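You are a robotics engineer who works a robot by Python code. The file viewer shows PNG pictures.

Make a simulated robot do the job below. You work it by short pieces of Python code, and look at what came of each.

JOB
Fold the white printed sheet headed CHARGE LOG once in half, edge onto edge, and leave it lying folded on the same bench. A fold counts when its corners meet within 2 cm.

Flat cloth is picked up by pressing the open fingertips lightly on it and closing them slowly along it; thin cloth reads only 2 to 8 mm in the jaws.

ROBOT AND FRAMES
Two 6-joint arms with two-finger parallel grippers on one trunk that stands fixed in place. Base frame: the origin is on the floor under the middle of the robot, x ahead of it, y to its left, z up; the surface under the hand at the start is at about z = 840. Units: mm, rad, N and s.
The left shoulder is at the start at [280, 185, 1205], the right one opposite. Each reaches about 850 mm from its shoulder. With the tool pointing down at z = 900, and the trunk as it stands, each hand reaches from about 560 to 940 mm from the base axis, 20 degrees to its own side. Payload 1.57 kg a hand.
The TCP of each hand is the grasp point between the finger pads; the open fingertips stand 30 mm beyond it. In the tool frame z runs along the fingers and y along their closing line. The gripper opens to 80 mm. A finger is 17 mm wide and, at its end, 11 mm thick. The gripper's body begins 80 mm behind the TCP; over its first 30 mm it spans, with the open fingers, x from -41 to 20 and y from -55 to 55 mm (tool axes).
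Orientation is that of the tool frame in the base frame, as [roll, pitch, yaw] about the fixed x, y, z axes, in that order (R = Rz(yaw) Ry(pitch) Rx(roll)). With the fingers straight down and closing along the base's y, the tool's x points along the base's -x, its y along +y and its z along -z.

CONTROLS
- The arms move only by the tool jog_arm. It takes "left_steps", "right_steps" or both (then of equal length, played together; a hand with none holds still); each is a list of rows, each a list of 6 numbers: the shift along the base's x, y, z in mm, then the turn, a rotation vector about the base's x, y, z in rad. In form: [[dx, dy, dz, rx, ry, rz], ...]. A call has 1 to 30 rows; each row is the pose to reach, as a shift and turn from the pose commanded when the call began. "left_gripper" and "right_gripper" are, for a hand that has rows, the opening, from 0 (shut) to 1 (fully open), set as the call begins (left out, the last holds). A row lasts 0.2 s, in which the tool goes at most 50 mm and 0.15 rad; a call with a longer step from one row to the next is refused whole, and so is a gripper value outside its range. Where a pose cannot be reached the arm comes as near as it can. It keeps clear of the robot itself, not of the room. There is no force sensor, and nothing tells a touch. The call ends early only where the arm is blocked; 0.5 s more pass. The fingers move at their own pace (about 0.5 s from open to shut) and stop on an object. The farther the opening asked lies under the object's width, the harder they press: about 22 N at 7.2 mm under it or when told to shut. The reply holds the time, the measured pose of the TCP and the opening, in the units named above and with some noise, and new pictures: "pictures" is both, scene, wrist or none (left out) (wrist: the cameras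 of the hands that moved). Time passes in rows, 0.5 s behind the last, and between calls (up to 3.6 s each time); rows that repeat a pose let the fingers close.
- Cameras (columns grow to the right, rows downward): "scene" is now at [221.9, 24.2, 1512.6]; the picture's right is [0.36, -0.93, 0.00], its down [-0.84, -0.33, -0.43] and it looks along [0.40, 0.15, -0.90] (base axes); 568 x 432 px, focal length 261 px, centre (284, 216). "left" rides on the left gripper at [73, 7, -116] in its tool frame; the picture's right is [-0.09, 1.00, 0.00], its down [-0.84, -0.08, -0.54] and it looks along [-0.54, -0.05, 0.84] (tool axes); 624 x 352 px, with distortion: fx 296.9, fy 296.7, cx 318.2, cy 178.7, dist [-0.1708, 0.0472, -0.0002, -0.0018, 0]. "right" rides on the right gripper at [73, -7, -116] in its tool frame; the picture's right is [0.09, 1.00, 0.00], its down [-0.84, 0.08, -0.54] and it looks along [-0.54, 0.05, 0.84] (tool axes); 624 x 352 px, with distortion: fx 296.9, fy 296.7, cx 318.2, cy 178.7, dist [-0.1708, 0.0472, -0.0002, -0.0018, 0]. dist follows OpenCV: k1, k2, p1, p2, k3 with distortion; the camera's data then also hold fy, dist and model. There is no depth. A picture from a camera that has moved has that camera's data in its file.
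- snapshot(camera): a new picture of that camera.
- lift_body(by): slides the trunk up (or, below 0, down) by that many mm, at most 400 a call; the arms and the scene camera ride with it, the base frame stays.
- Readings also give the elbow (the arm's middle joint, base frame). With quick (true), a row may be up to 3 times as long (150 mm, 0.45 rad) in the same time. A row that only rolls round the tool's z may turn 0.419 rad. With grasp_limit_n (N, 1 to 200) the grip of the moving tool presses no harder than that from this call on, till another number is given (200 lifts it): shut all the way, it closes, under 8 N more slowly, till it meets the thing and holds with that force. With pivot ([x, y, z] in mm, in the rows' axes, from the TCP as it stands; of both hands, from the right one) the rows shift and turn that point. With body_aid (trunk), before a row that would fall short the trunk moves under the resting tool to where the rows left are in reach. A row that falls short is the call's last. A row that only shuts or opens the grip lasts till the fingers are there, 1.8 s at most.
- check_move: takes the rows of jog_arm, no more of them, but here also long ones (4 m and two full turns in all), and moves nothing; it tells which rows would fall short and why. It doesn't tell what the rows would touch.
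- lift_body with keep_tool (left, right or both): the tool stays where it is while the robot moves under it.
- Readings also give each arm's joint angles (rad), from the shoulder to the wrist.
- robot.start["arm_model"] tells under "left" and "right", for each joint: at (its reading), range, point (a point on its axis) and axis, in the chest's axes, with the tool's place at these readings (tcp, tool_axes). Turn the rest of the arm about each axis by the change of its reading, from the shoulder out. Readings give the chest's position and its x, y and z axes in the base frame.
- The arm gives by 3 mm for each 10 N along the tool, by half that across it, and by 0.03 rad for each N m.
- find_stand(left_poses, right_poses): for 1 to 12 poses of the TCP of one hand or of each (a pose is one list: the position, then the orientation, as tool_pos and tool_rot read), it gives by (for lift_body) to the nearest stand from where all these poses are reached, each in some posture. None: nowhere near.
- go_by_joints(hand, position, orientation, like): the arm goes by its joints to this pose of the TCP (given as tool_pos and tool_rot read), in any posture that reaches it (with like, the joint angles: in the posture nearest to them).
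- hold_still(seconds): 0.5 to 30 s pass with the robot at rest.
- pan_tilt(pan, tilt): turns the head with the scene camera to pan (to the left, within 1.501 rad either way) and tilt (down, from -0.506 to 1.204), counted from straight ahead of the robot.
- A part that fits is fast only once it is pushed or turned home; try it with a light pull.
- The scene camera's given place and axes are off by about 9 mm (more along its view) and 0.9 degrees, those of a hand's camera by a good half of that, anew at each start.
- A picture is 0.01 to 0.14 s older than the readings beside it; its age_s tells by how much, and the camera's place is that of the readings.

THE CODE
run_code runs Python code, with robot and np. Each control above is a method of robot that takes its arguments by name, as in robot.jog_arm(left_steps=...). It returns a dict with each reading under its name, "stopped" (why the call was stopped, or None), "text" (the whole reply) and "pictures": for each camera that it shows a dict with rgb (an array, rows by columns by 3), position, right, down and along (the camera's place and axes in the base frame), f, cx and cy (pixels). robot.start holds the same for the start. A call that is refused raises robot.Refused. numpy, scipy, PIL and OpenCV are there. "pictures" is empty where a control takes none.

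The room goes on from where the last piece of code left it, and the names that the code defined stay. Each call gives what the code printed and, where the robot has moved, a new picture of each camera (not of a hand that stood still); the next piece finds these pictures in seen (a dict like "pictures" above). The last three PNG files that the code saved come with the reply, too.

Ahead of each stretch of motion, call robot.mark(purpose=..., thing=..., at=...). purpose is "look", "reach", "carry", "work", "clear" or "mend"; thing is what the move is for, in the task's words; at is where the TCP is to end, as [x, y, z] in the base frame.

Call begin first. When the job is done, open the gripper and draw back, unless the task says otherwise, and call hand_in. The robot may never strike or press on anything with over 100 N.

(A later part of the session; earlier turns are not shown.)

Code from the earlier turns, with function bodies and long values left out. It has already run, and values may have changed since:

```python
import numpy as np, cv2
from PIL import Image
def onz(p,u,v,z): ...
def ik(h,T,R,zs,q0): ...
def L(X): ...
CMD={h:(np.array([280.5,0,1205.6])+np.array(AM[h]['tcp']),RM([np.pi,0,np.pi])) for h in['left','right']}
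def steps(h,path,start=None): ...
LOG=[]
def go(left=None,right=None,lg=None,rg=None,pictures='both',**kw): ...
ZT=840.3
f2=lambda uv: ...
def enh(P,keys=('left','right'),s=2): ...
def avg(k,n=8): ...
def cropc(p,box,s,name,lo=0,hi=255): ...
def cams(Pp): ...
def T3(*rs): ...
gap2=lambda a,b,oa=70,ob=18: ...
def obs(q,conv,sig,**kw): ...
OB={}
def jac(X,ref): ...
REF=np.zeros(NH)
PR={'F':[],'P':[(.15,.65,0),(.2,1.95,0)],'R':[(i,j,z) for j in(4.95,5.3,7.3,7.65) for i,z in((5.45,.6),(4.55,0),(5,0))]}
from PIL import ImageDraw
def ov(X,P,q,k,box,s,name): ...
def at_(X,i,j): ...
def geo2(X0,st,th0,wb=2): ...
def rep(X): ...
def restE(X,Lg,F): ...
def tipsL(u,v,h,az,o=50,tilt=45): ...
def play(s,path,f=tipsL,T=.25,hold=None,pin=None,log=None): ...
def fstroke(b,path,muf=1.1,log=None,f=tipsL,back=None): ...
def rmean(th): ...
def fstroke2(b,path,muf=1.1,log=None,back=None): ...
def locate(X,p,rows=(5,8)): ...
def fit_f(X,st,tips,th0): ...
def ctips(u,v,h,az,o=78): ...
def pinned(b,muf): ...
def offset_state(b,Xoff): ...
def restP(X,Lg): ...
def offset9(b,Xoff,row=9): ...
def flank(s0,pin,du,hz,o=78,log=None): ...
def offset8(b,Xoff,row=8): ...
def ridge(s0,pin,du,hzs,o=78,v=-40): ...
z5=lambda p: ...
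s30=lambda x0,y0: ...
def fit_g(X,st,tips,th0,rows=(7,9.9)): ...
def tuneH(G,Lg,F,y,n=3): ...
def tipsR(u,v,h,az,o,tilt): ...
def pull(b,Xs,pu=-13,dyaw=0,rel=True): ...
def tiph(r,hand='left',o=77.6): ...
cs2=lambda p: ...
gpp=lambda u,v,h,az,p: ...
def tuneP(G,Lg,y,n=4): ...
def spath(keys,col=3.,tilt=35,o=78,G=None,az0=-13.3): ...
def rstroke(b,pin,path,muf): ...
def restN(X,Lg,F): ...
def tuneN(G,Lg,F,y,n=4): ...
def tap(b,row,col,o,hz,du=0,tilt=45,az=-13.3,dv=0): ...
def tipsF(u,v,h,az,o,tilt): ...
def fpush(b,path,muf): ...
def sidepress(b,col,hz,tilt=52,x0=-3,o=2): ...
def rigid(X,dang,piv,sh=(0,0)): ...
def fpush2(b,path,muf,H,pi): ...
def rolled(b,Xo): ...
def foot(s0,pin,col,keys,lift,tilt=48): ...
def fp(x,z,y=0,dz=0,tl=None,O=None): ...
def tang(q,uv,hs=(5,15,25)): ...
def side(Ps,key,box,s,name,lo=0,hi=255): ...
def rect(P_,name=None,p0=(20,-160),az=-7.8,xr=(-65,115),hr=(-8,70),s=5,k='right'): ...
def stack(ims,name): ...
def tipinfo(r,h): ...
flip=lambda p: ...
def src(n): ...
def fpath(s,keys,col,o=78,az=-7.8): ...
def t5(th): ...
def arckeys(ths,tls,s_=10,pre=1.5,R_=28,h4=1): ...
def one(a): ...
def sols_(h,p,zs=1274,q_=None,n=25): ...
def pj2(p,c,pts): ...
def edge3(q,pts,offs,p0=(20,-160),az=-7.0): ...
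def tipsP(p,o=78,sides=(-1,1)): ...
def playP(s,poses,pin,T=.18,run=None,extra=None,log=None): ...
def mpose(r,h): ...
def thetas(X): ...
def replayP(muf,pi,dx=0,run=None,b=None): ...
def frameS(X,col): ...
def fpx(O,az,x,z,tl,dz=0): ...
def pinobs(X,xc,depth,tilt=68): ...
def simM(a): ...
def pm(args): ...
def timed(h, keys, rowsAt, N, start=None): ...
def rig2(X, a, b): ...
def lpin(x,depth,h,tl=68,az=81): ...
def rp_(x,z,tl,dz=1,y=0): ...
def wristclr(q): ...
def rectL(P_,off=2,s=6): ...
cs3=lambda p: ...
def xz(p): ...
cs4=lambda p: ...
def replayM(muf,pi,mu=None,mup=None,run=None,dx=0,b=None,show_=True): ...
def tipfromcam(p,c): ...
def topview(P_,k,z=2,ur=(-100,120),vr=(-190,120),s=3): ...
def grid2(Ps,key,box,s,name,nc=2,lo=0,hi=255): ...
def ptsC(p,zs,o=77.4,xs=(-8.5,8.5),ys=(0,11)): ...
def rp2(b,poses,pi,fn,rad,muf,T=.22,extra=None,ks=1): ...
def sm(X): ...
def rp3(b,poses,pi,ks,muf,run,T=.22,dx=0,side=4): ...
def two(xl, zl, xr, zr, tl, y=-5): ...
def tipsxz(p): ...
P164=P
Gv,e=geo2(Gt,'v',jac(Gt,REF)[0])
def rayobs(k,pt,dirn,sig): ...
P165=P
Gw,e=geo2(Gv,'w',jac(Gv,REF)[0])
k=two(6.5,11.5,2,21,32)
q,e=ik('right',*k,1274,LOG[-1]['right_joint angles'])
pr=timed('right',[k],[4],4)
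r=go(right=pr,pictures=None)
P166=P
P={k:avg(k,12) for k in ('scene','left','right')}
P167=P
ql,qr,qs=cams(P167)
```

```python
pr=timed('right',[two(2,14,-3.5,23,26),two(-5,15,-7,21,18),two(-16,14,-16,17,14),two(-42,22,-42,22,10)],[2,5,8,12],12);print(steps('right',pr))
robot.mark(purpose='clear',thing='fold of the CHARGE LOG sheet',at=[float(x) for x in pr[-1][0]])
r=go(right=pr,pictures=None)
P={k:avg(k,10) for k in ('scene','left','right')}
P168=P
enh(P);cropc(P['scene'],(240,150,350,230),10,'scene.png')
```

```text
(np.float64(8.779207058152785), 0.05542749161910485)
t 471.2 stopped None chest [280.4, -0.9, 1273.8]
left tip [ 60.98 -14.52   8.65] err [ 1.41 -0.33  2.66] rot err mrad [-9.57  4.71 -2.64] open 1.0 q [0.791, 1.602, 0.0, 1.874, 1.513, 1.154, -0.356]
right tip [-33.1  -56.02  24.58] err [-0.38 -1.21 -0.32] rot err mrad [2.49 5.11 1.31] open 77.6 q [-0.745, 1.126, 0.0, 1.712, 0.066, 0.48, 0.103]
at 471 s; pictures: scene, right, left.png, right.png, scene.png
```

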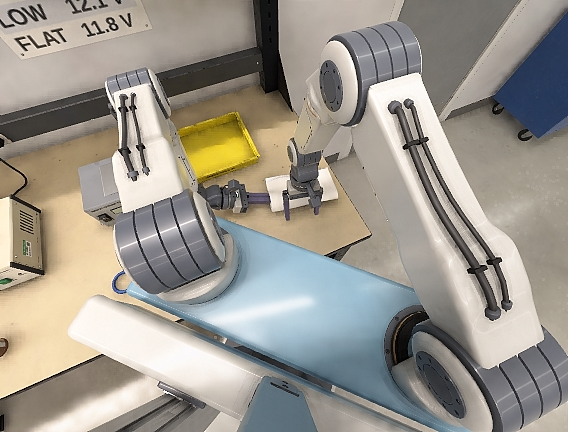

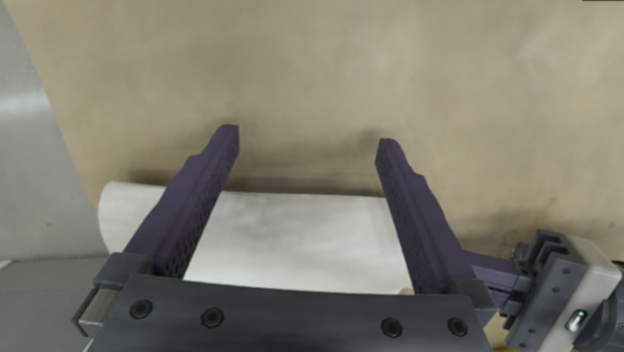

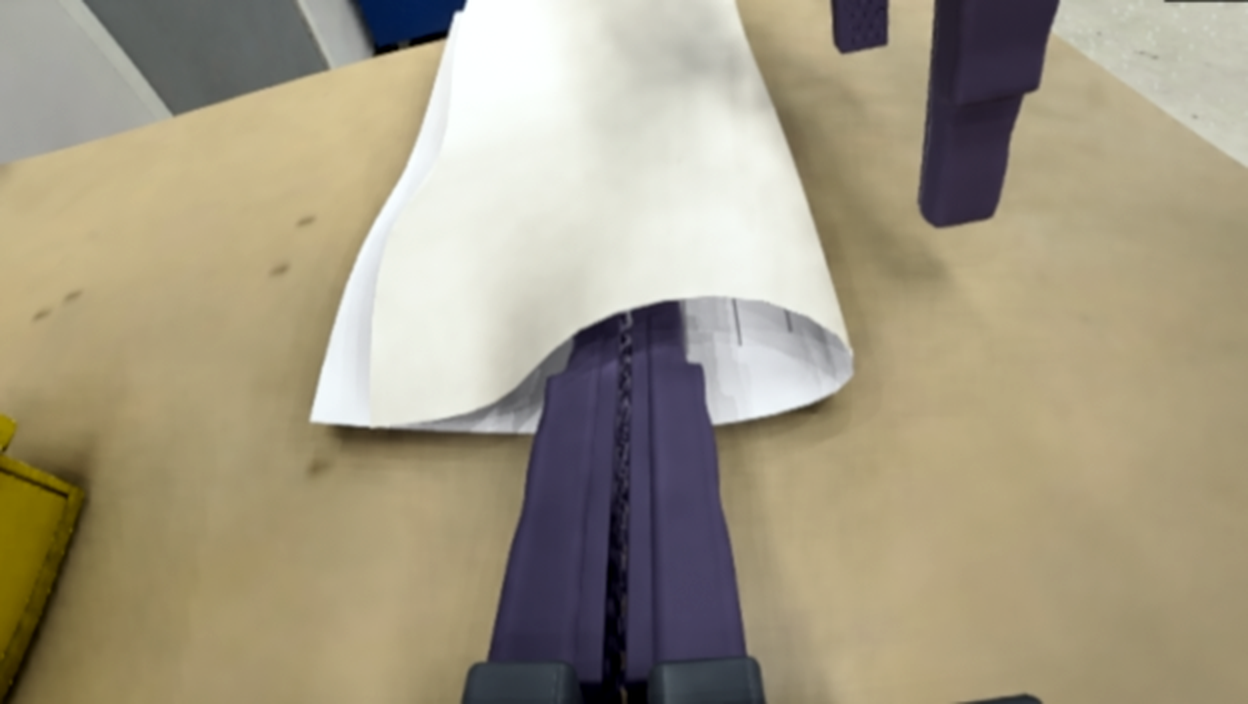

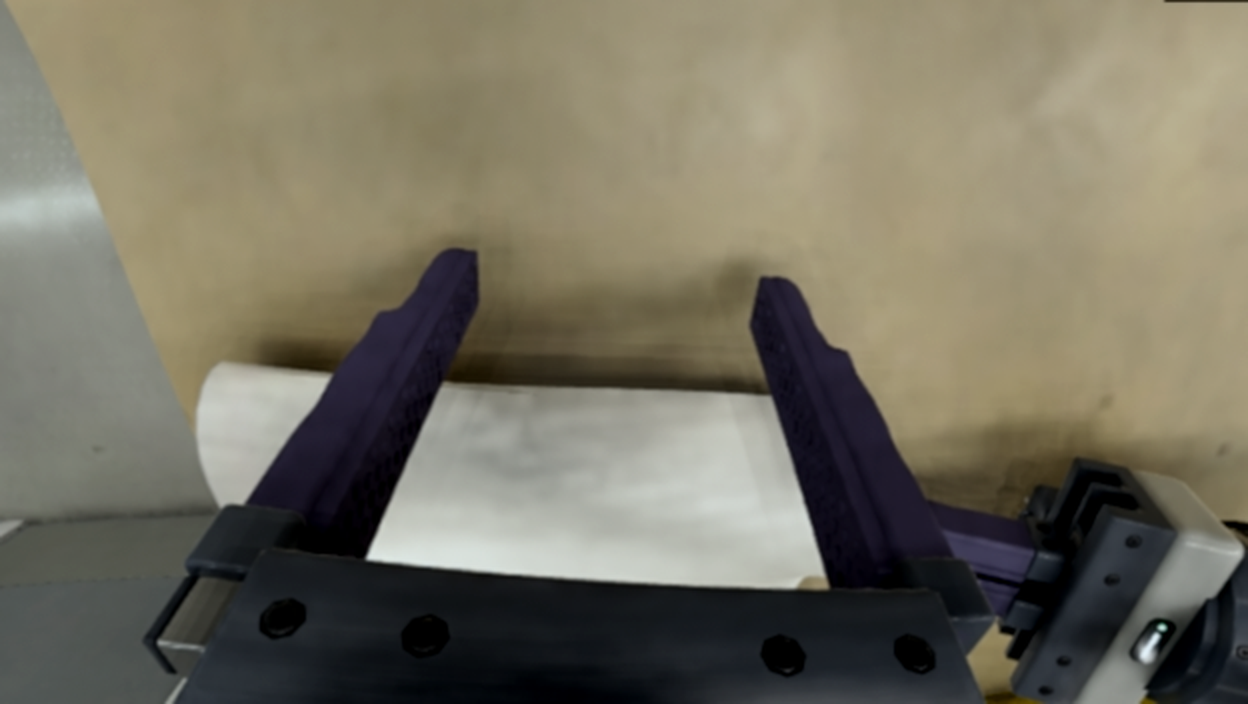

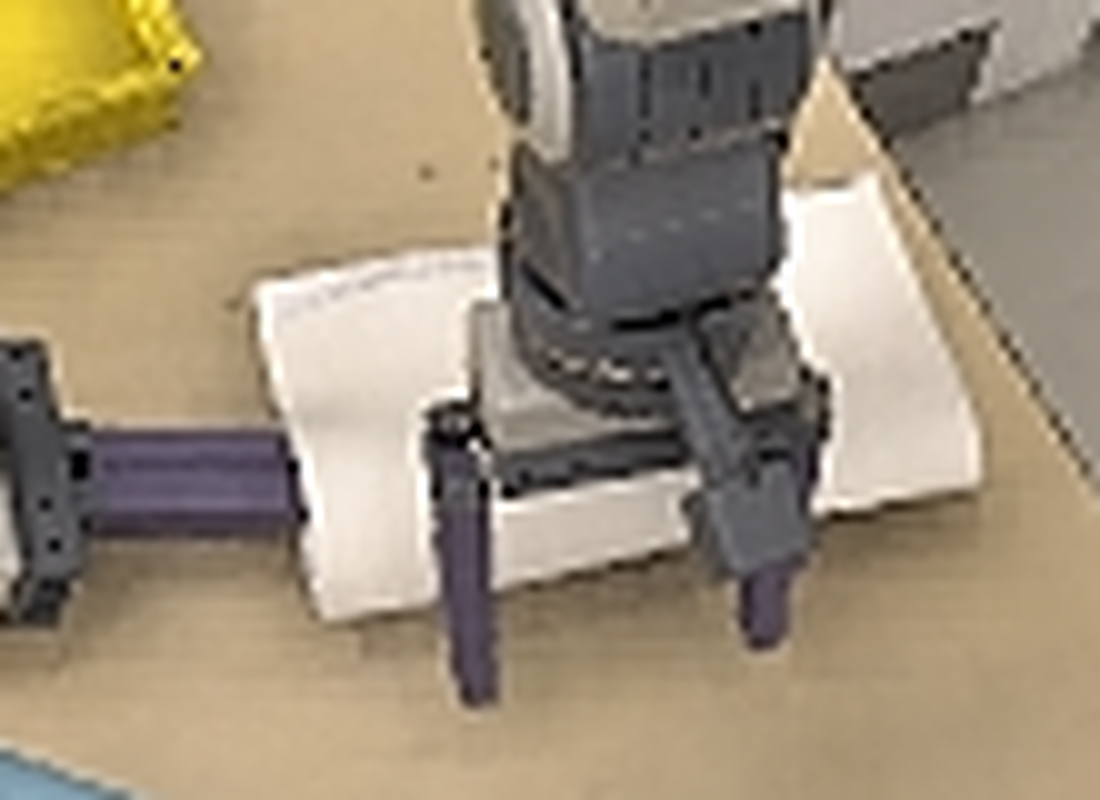

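```python
ql,qr,qs=cams(P167)
OB['x']=obs(ql,f2,1.2,D=(243,520),C=(342,46),bl=[(450,410),(500,416),(530,421),(720,420),(740,410)],tl=[(300,509),(350,490),(400,455),(440,408),(480,363),(530,330),(590,320),(660,327),(710,348),(740,368)],tf=[(250,410),(268,310),(295,205),(320,105)],tr=[(400,52),(455,42)],fo=[(742,335),(731,280)])+\
 obs(qr,f2,1.2,fo=[(230,367),(300,352),(350,345),(500,343),(600,343),(720,334),(870,335)],tr=[(215,385),(222,430),(233,460)],tl=[(925,365),(942,420),(948,500)])+\
 obs(qs,cs4,1.5,D=(182,266),fo=[(340,560),(400,553),(500,535),(600,502),(680,488),(780,468),(860,428),(920,390)],tl=[(230,345),(275,410),(297,490)],tr=[(920,345),(905,308)],tf=[(260,232),(330,203),(680,92)])+[rayobs('B',(103,-211.5,10),(0,0,-1),6.),rayobs('A',(139,2,5),(0,0,-1),2.)]
PR['x']=[(2.7,1.0,0.3)]
X0_=Gw.copy().reshape(11,9,3)
for i in range(4,11): X0_[i,:,0]+=np.linspace(4,40,9)*min(1,(i-3)/2.5);X0_[i,:,1]+=max(0,i-5)*5
Gx,e=geo2(X0_.reshape(99,3),'x',jac(Gw,REF)[0],wb=1);rep(Gx);print(e,thetas(Gx))
ov(Gx,P167,ql,'left',(110,0,440,270),3,'c.png');ov(Gx,P167,qs,'scene',(250,150,345,215),12,'a.png');ov(Gx,P167,qr,'right',(60,100,520,352),3,'b.png')
```

```text
D-A [25. 14. -4.] 29  C-B [45. 12. 16.] 49 hmax 49
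r2  -13    3    0    2    5    3    3   12 |d  20 -13   8   3   1   0   1   2 |c   9  -6  -2  -1   0   0  -1
r3   14   24   20   20   22   26   29   33 |d   1   2   3   4   5   7   7   7 |c  -1  -1  -2  -3  -4  -4  -4
r4  103  102  102  107  110  113  114  117 |d   0   3  11  11  10   9  11  23 |c   1  -2  -8  -8  -8  -7  -8
r5   24   37   53   47   40   32   17    1 |d  22  35   2   0  -1 -11  -1  27 |c -14 -22  -2   0   0   9   9
r6   44    8  -15  -16  -14   -5    5  -12 |d -18 -30  -2   1   2  14   2 -35 |c  25   1  -1  -2 -10  -2  27
r7   40   72   73   73   72   63   62   85 |d  17   0   0   1   1   1   0  -8 |c  -7   0  -1  -1  -1  -1   6
r8  -29  -53  -58  -57  -59  -63  -72  -63 |d -36  -6   2  -1  -5 -13   5  -5 |c  21   4  -1   1   3   9  -4
r9   -5    5   -1   -4   -5    0   -4  -15 |d   8  -7  -5  -6  -7  -1 -21   0 |c  11  10   1   2  -1  13   8
[[138, 2, 6], [111, 2, 14], [85, 9, 6], [58, 14, 0], [31, 18, 7], [45, 17, 32], [67, 14, 49], [93, 16, 39], [111, 17, 18], [135, 16, 3], [163, 16, 2]]
[[133, -51, 2], [105, -47, 5], [78, -43, 4], [50, -39, 0], [24, -35, 8], [38, -37, 32], [66, -37, 32], [93, -38, 37], [107, -36, 13], [135, -37, 11], [163, -38, 10]]
[[126, -104, 5], [98, -100, 3], [70, -96, 0], [43, -92, 0], [17, -89, 10], [37, -90, 30], [65, -91, 28], [92, -91, 34], [106, -90, 10], [134, -91, 8], [161, -92, 10]]
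[[118, -157, 5], [91, -154, 2], [63, -150, 0], [35, -146, 0], [12, -143, 14], [36, -144, 28], [63, -144, 31], [91, -145, 31], [104, -144, 7], [132, -145, 11], [159, -145, 16]]
[[111, -211, 4], [83, -207, 6], [56, -203, 0], [29, -200, 1], [7, -196, 19], [35, -197, 22], [62, -195, 17], [88, -199, 28], [103, -198, 4], [131, -199, 9], [156, -199, 20]]
0.8205699015216055 [119 121 136 150 173]
at 471 s; pictures: c.png, a.png, b.png
```

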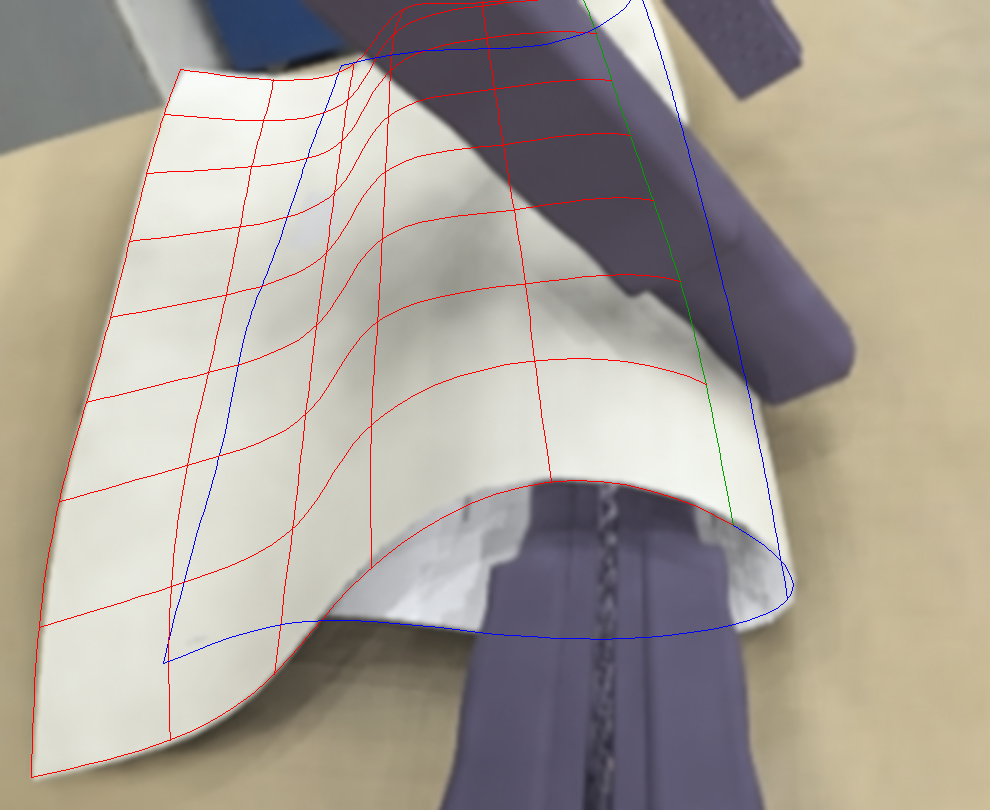

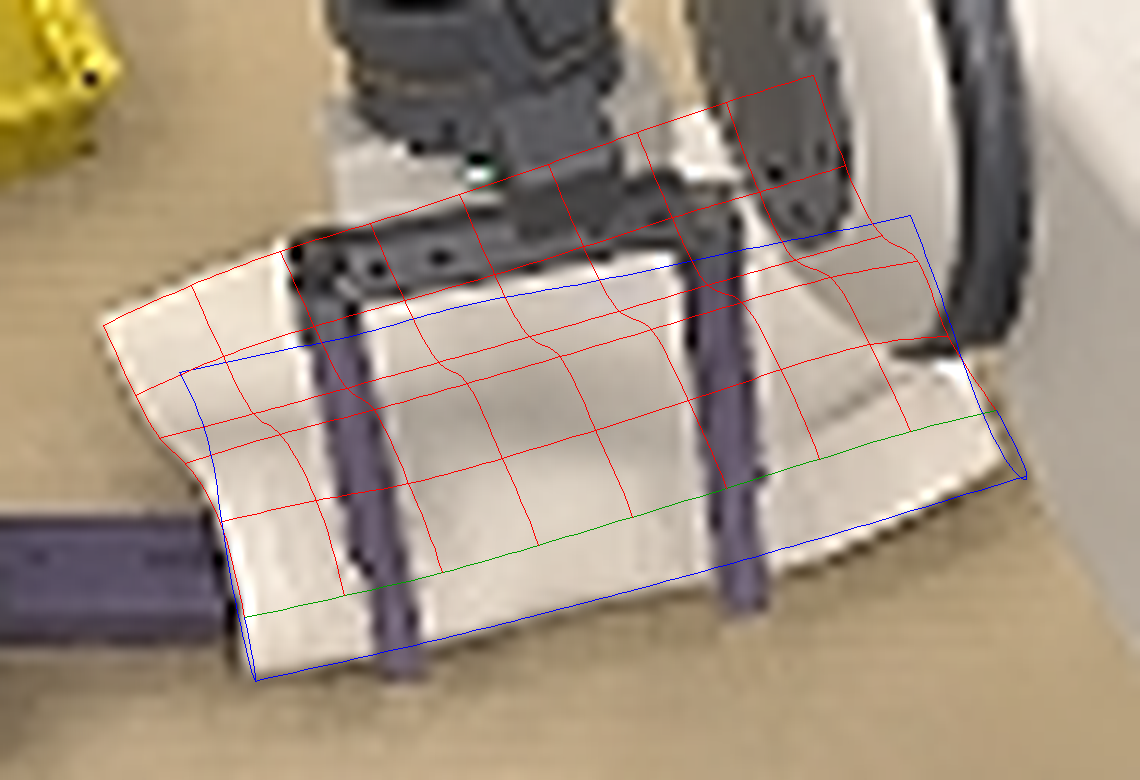

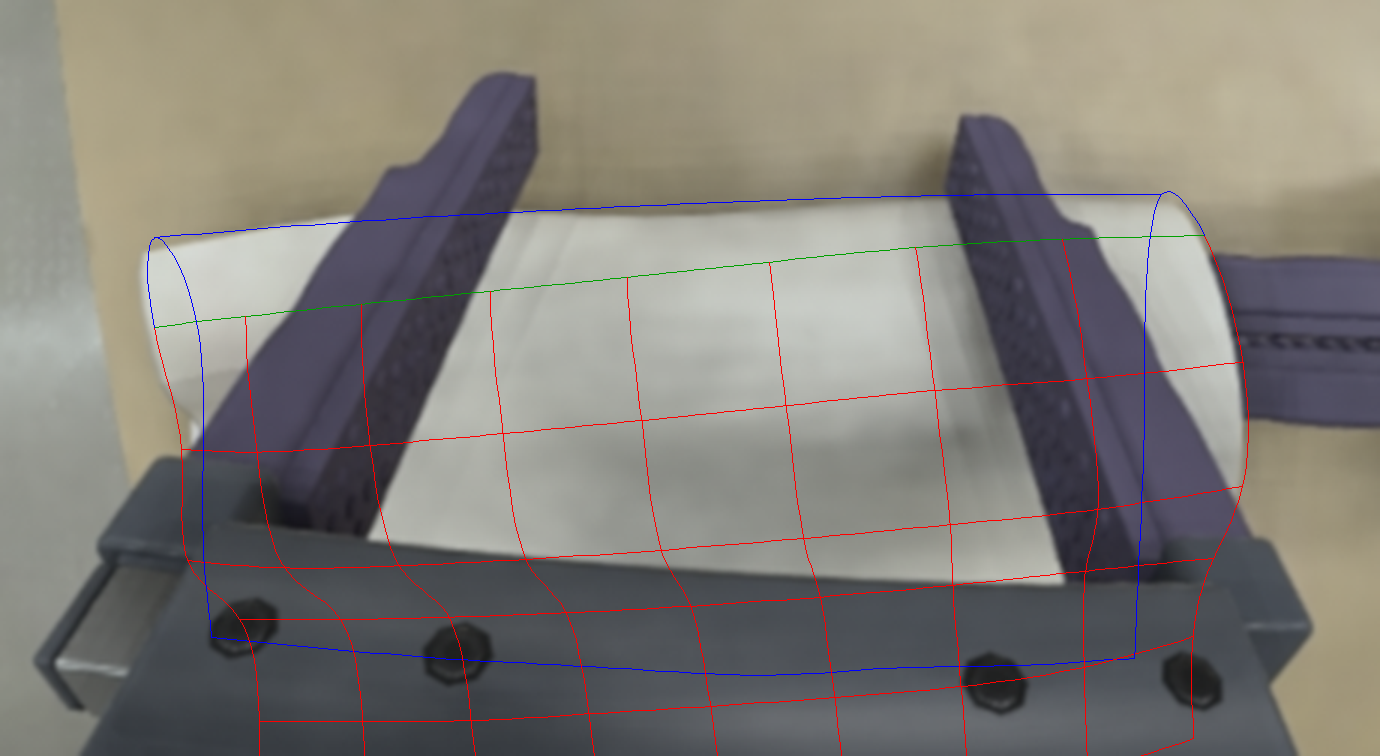

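```python
def grid3(ks,key,box,s,name,nc=3,lo=0,hi=255):
    ims=[]
    for k in ks:
        P_=globals()['P%d'%k];a=np.clip((P_[key]['rgb'].astype(float)-lo)*255/(hi-lo),0,255).astype(np.uint8)
        im=Image.fromarray(a).crop(box);im=im.resize((int(im.width*s),int(im.height*s)),Image.LANCZOS);ImageDraw.Draw(im).text((3,3),'P%d'%k,fill='red');ims.append(im)
    w,h=ims[0].size;I=Image.new('RGB',(w*nc,h*((len(ims)+nc-1)//nc)))
    for n,i in enumerate(ims): I.paste(i,((n%nc)*w,(n//nc)*h))
    I.save(name)
grid3([12,15,20,22,24,26,28,30,32,34,36,38,40,42,45,46],'scene',(235,165,345,260),3.2,'a.png',nc=4)
grid3([12,14,20,22,24,26,28,30,32,34,36,38,40,42,45,46],'left',(0,0,624,352),.6,'b.png',nc=4)
grid3([12,14,20,22,24,26,28,30,32,34,36,38,40,42,45,46],'right',(0,0,624,352),.6,'c.png',nc=4)
```

```text
at 471 s; pictures: a.png, b.png, c.png
```

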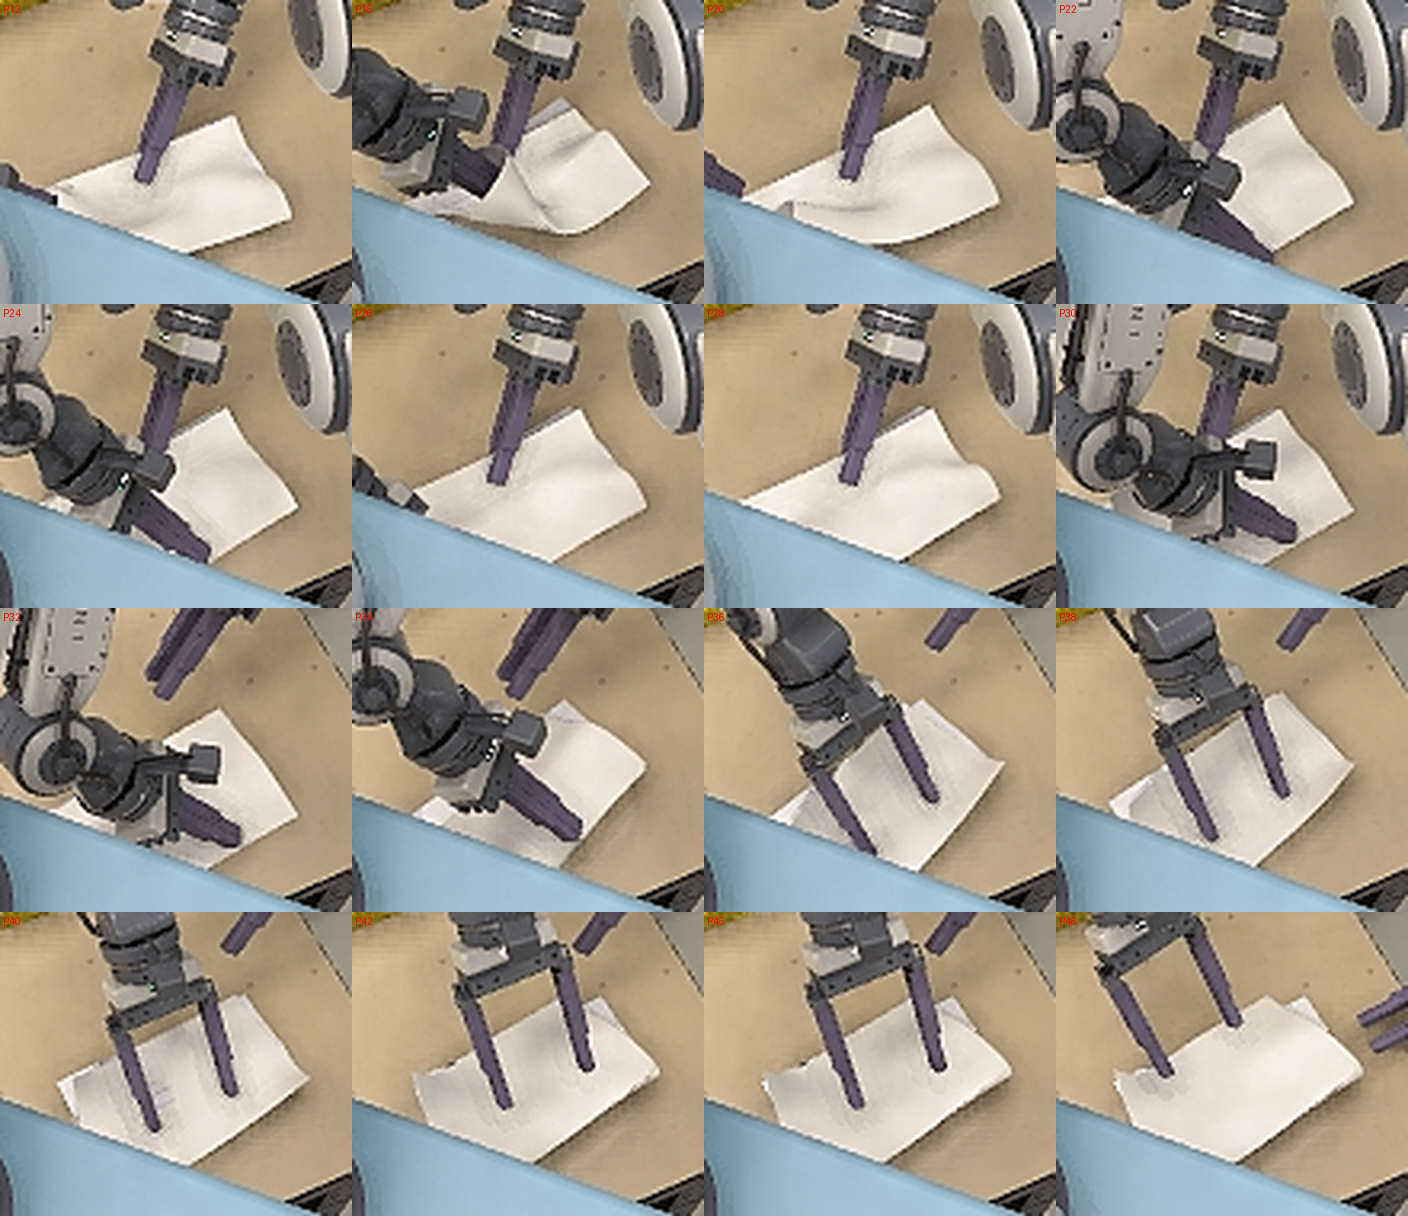

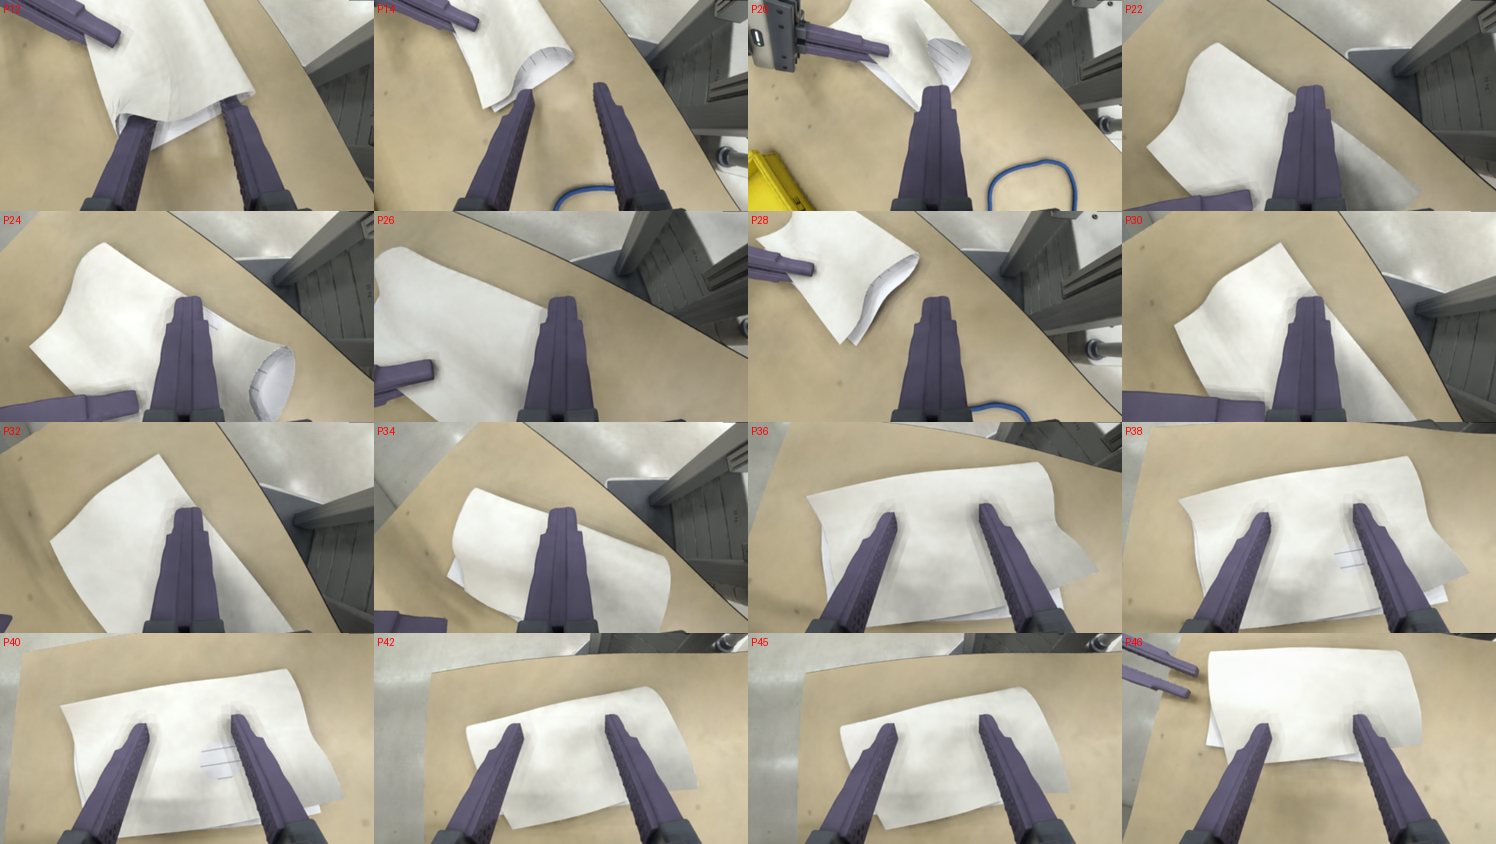

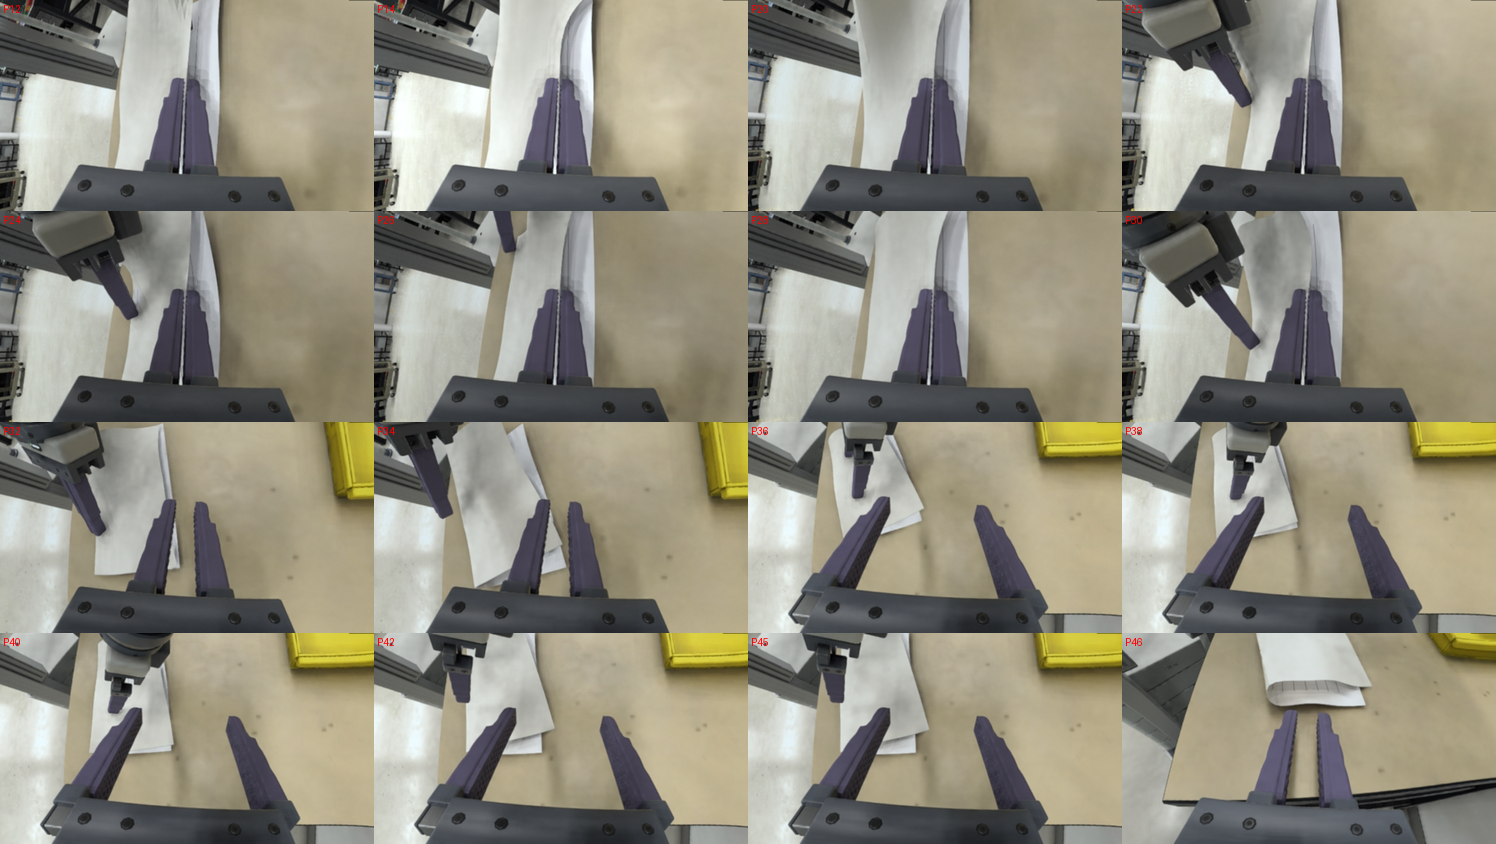

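```python
Y=-35
pr=timed('right',[two(-26,14,-25,15,10,y=Y),two(-14.5,15.5,-13,17,10,y=Y),two(-9,20,-8,22,13,y=Y),two(-2.5,23.5,-3,25,16,y=Y)],[5,8,10,12],12);print(steps('right',pr))
robot.mark(purpose='work',thing='fold of the CHARGE LOG sheet',at=[float(x) for x in pr[-1][0]])
r=go(right=pr,pictures=None)
print([xz(np.array(t)) for t in tiph(r,'right')])
P={k:avg(k,10) for k in ('scene','left','right')}
P169=P
enh(P);cropc(P['scene'],(240,150,350,230),10,'scene.png')
```

```text
(np.float64(9.767475223348235), 0.032592409883266185)
t 474.0 stopped None chest [280.4, -0.9, 1273.7]
left tip [ 60.98 -14.52   8.65] err [ 1.41 -0.33  2.66] rot err mrad [-9.57  4.71 -2.64] open 1.0 q [0.791, 1.602, 0.0, 1.874, 1.513, 1.154, -0.356]
right tip [  1.36 -91.07  29.14] err [ 0.15 -0.06  1.17] rot err mrad [ 6.05 -4.39  0.17] open 77.6 q [-0.67, 1.227, 0.0, 1.41, 0.021, 0.78, 0.08]
[array([-2.3,  9.5, 26.4]), array([ -2.7, -79.1,  27.3])]
at 475 s; pictures: scene, right, left.png, right.png, scene.png
```

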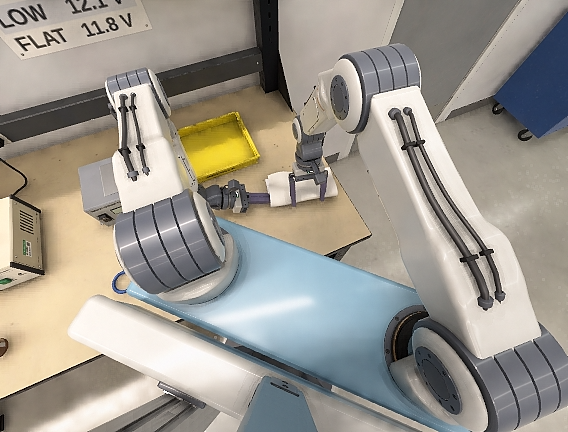

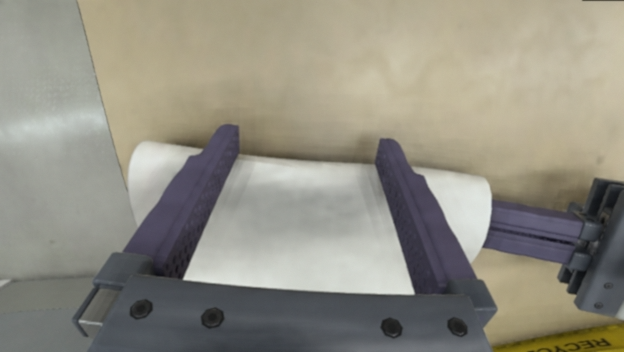

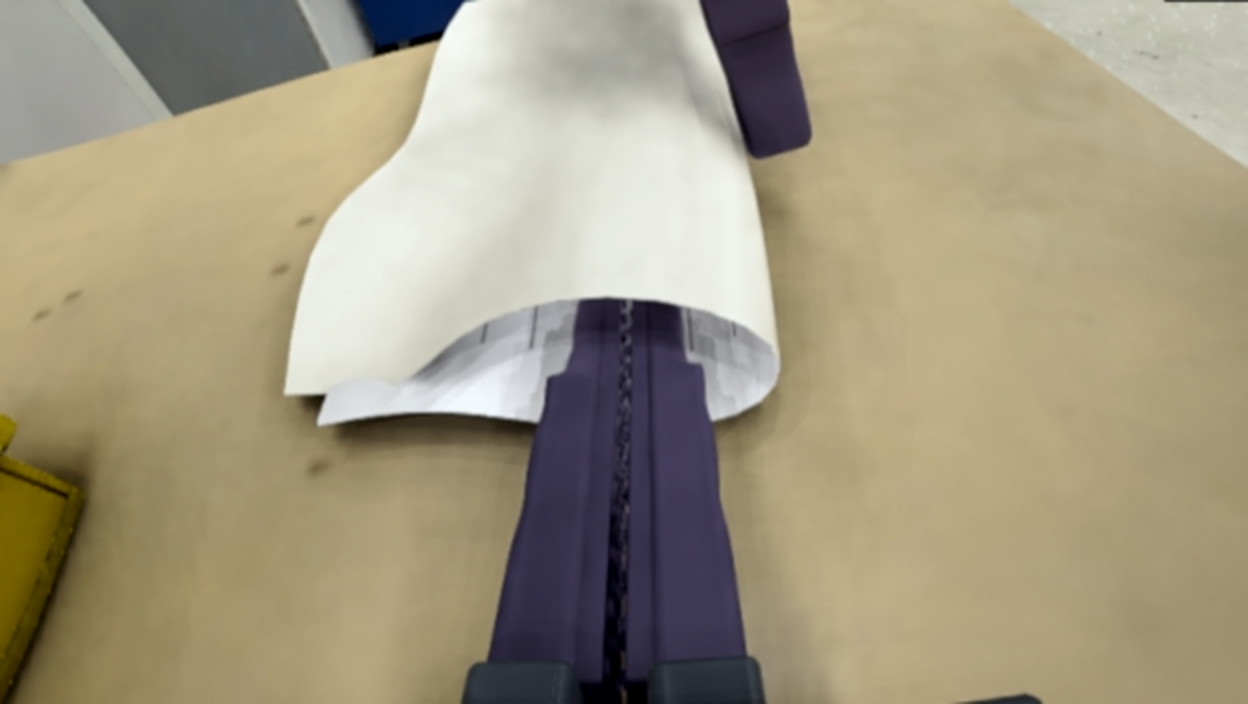

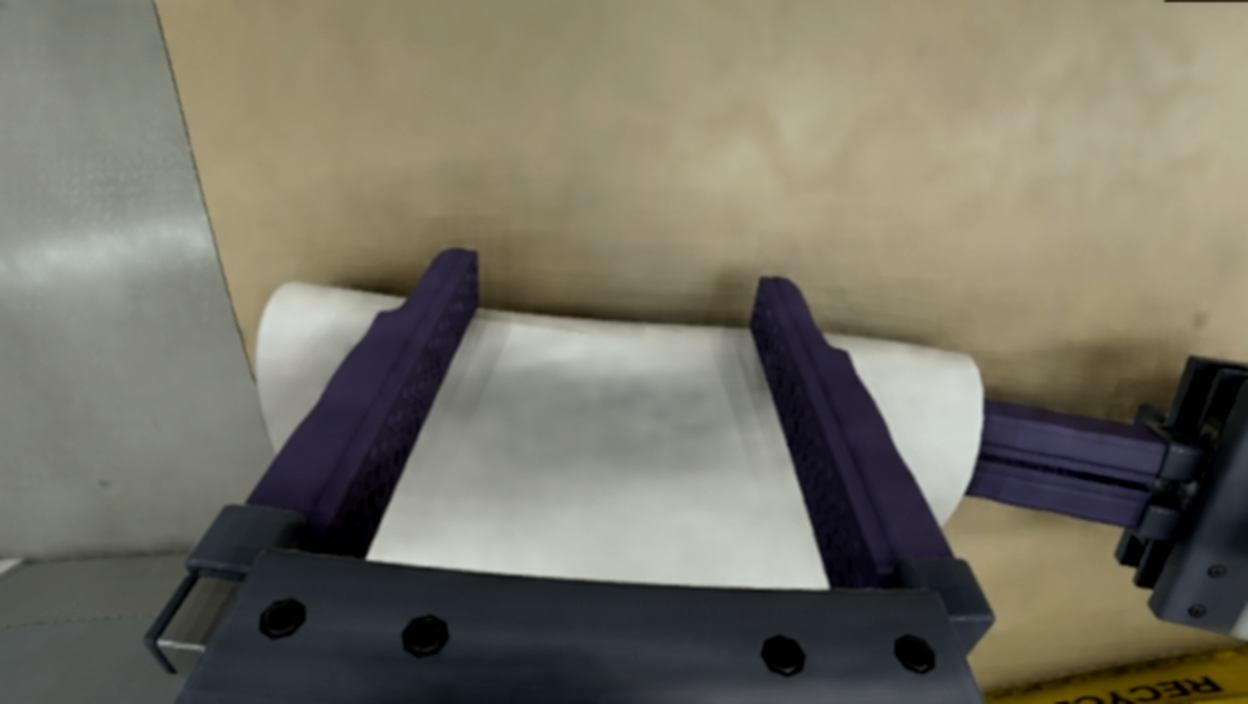

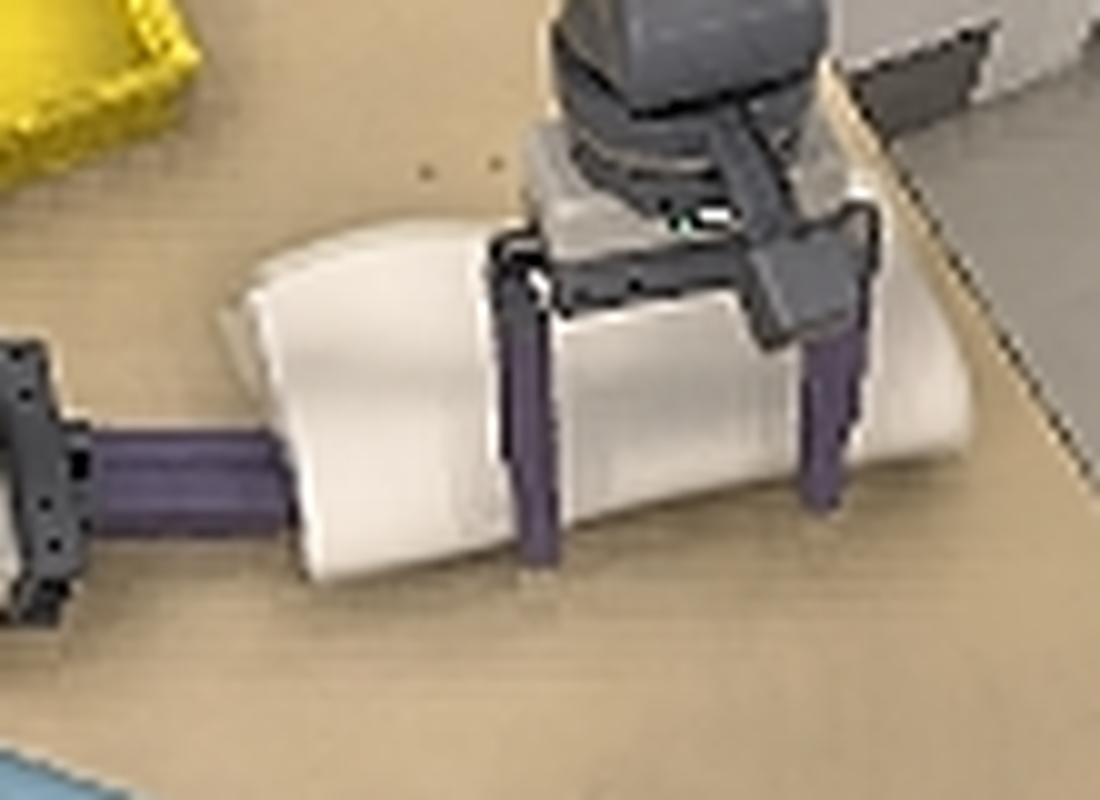

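```python
P={k:avg(k,10) for k in ('scene','left','right')}
P170=P
for k in P: print(k,np.abs(P170[k]['rgb'].astype(float)-P169[k]['rgb']).mean(2).max())
enh(P);cropc(P['scene'],(240,150,350,230),10,'scene.png')
```

```text
scene 161.66666666666666
left 13.0
right 8.0
at 475 s; pictures: left.png, right.png, scene.png
```

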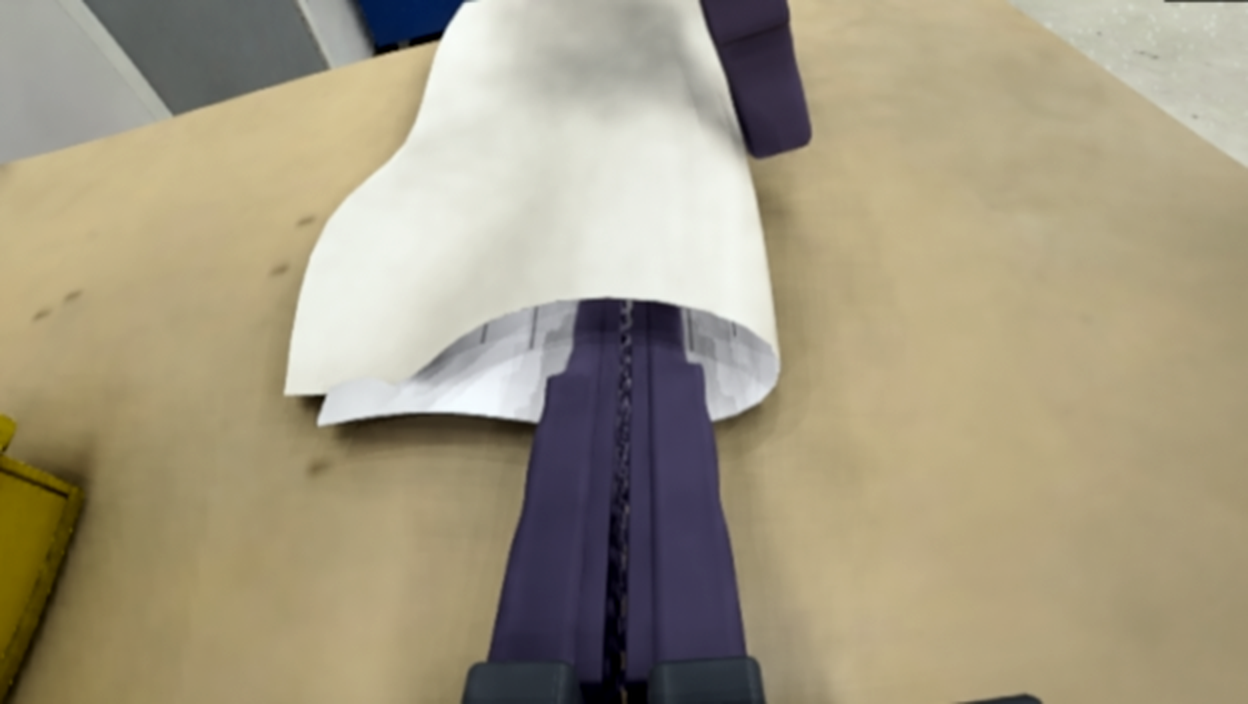

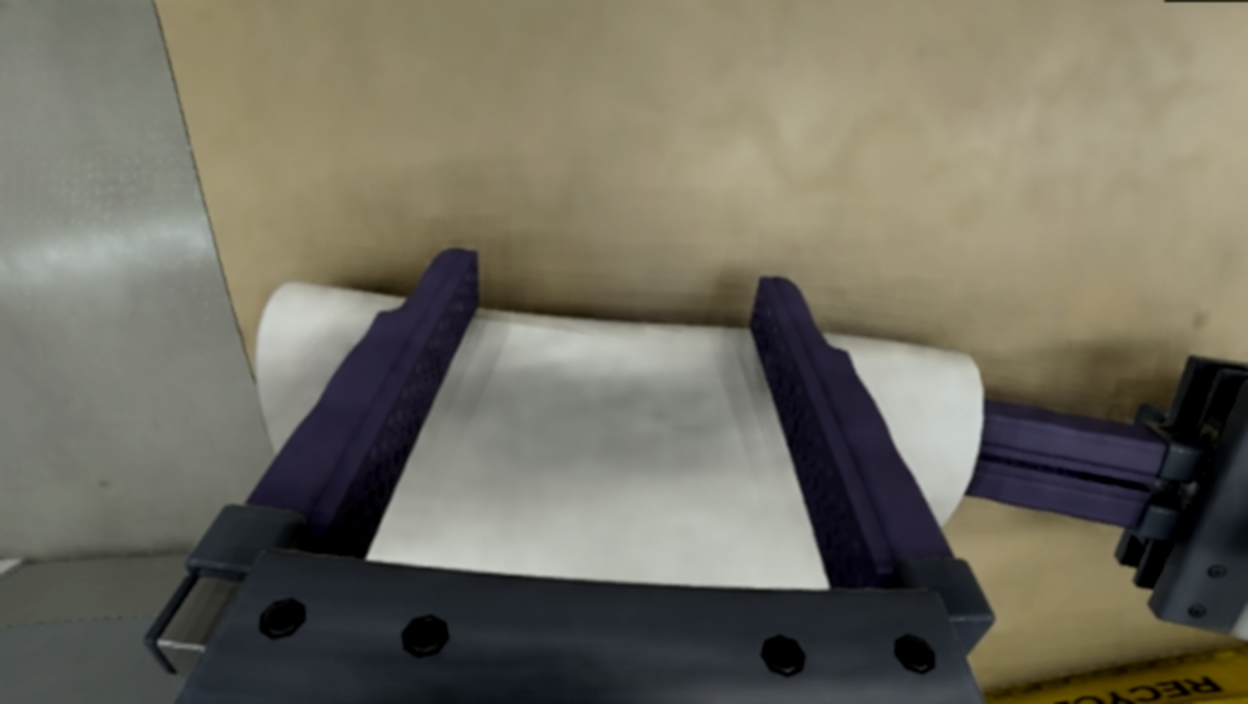

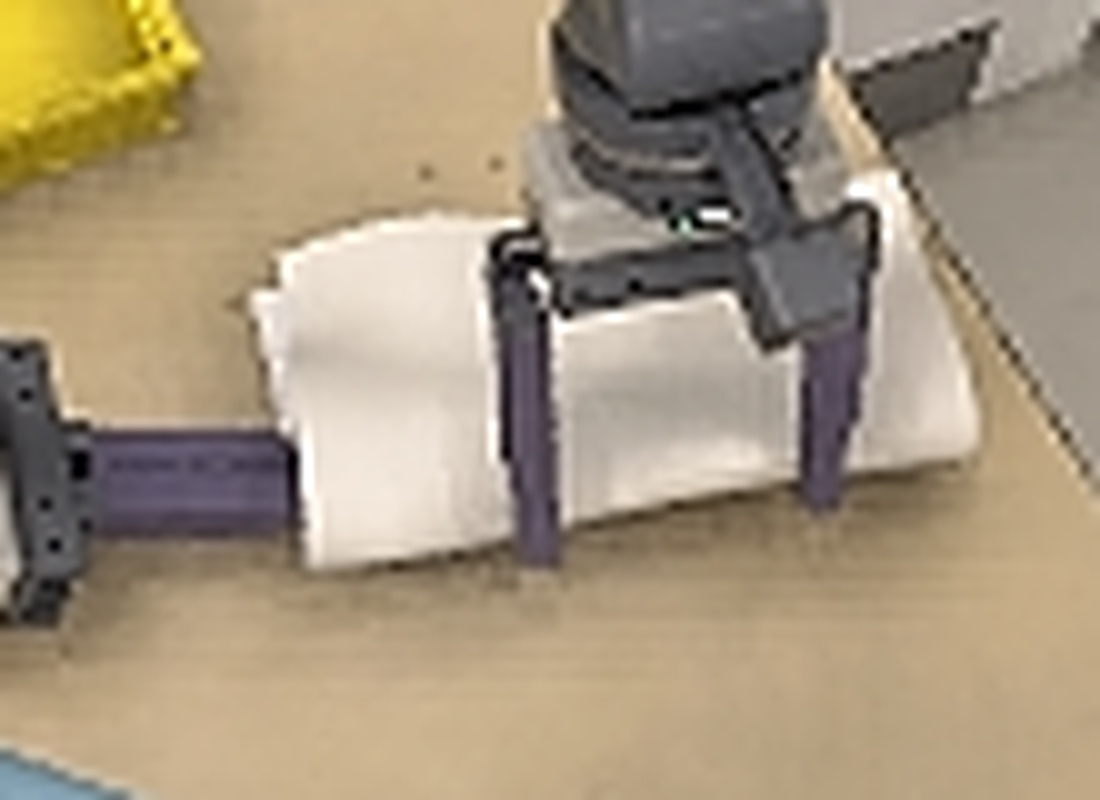

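```python
P171={k:avg(k,10) for k in('left','right','scene')}
enh(P171);cropc(P171['scene'],(240,150,350,230),10,'scene.png')
```

```text
at 475 s; pictures: left.png, right.png, scene.png
```

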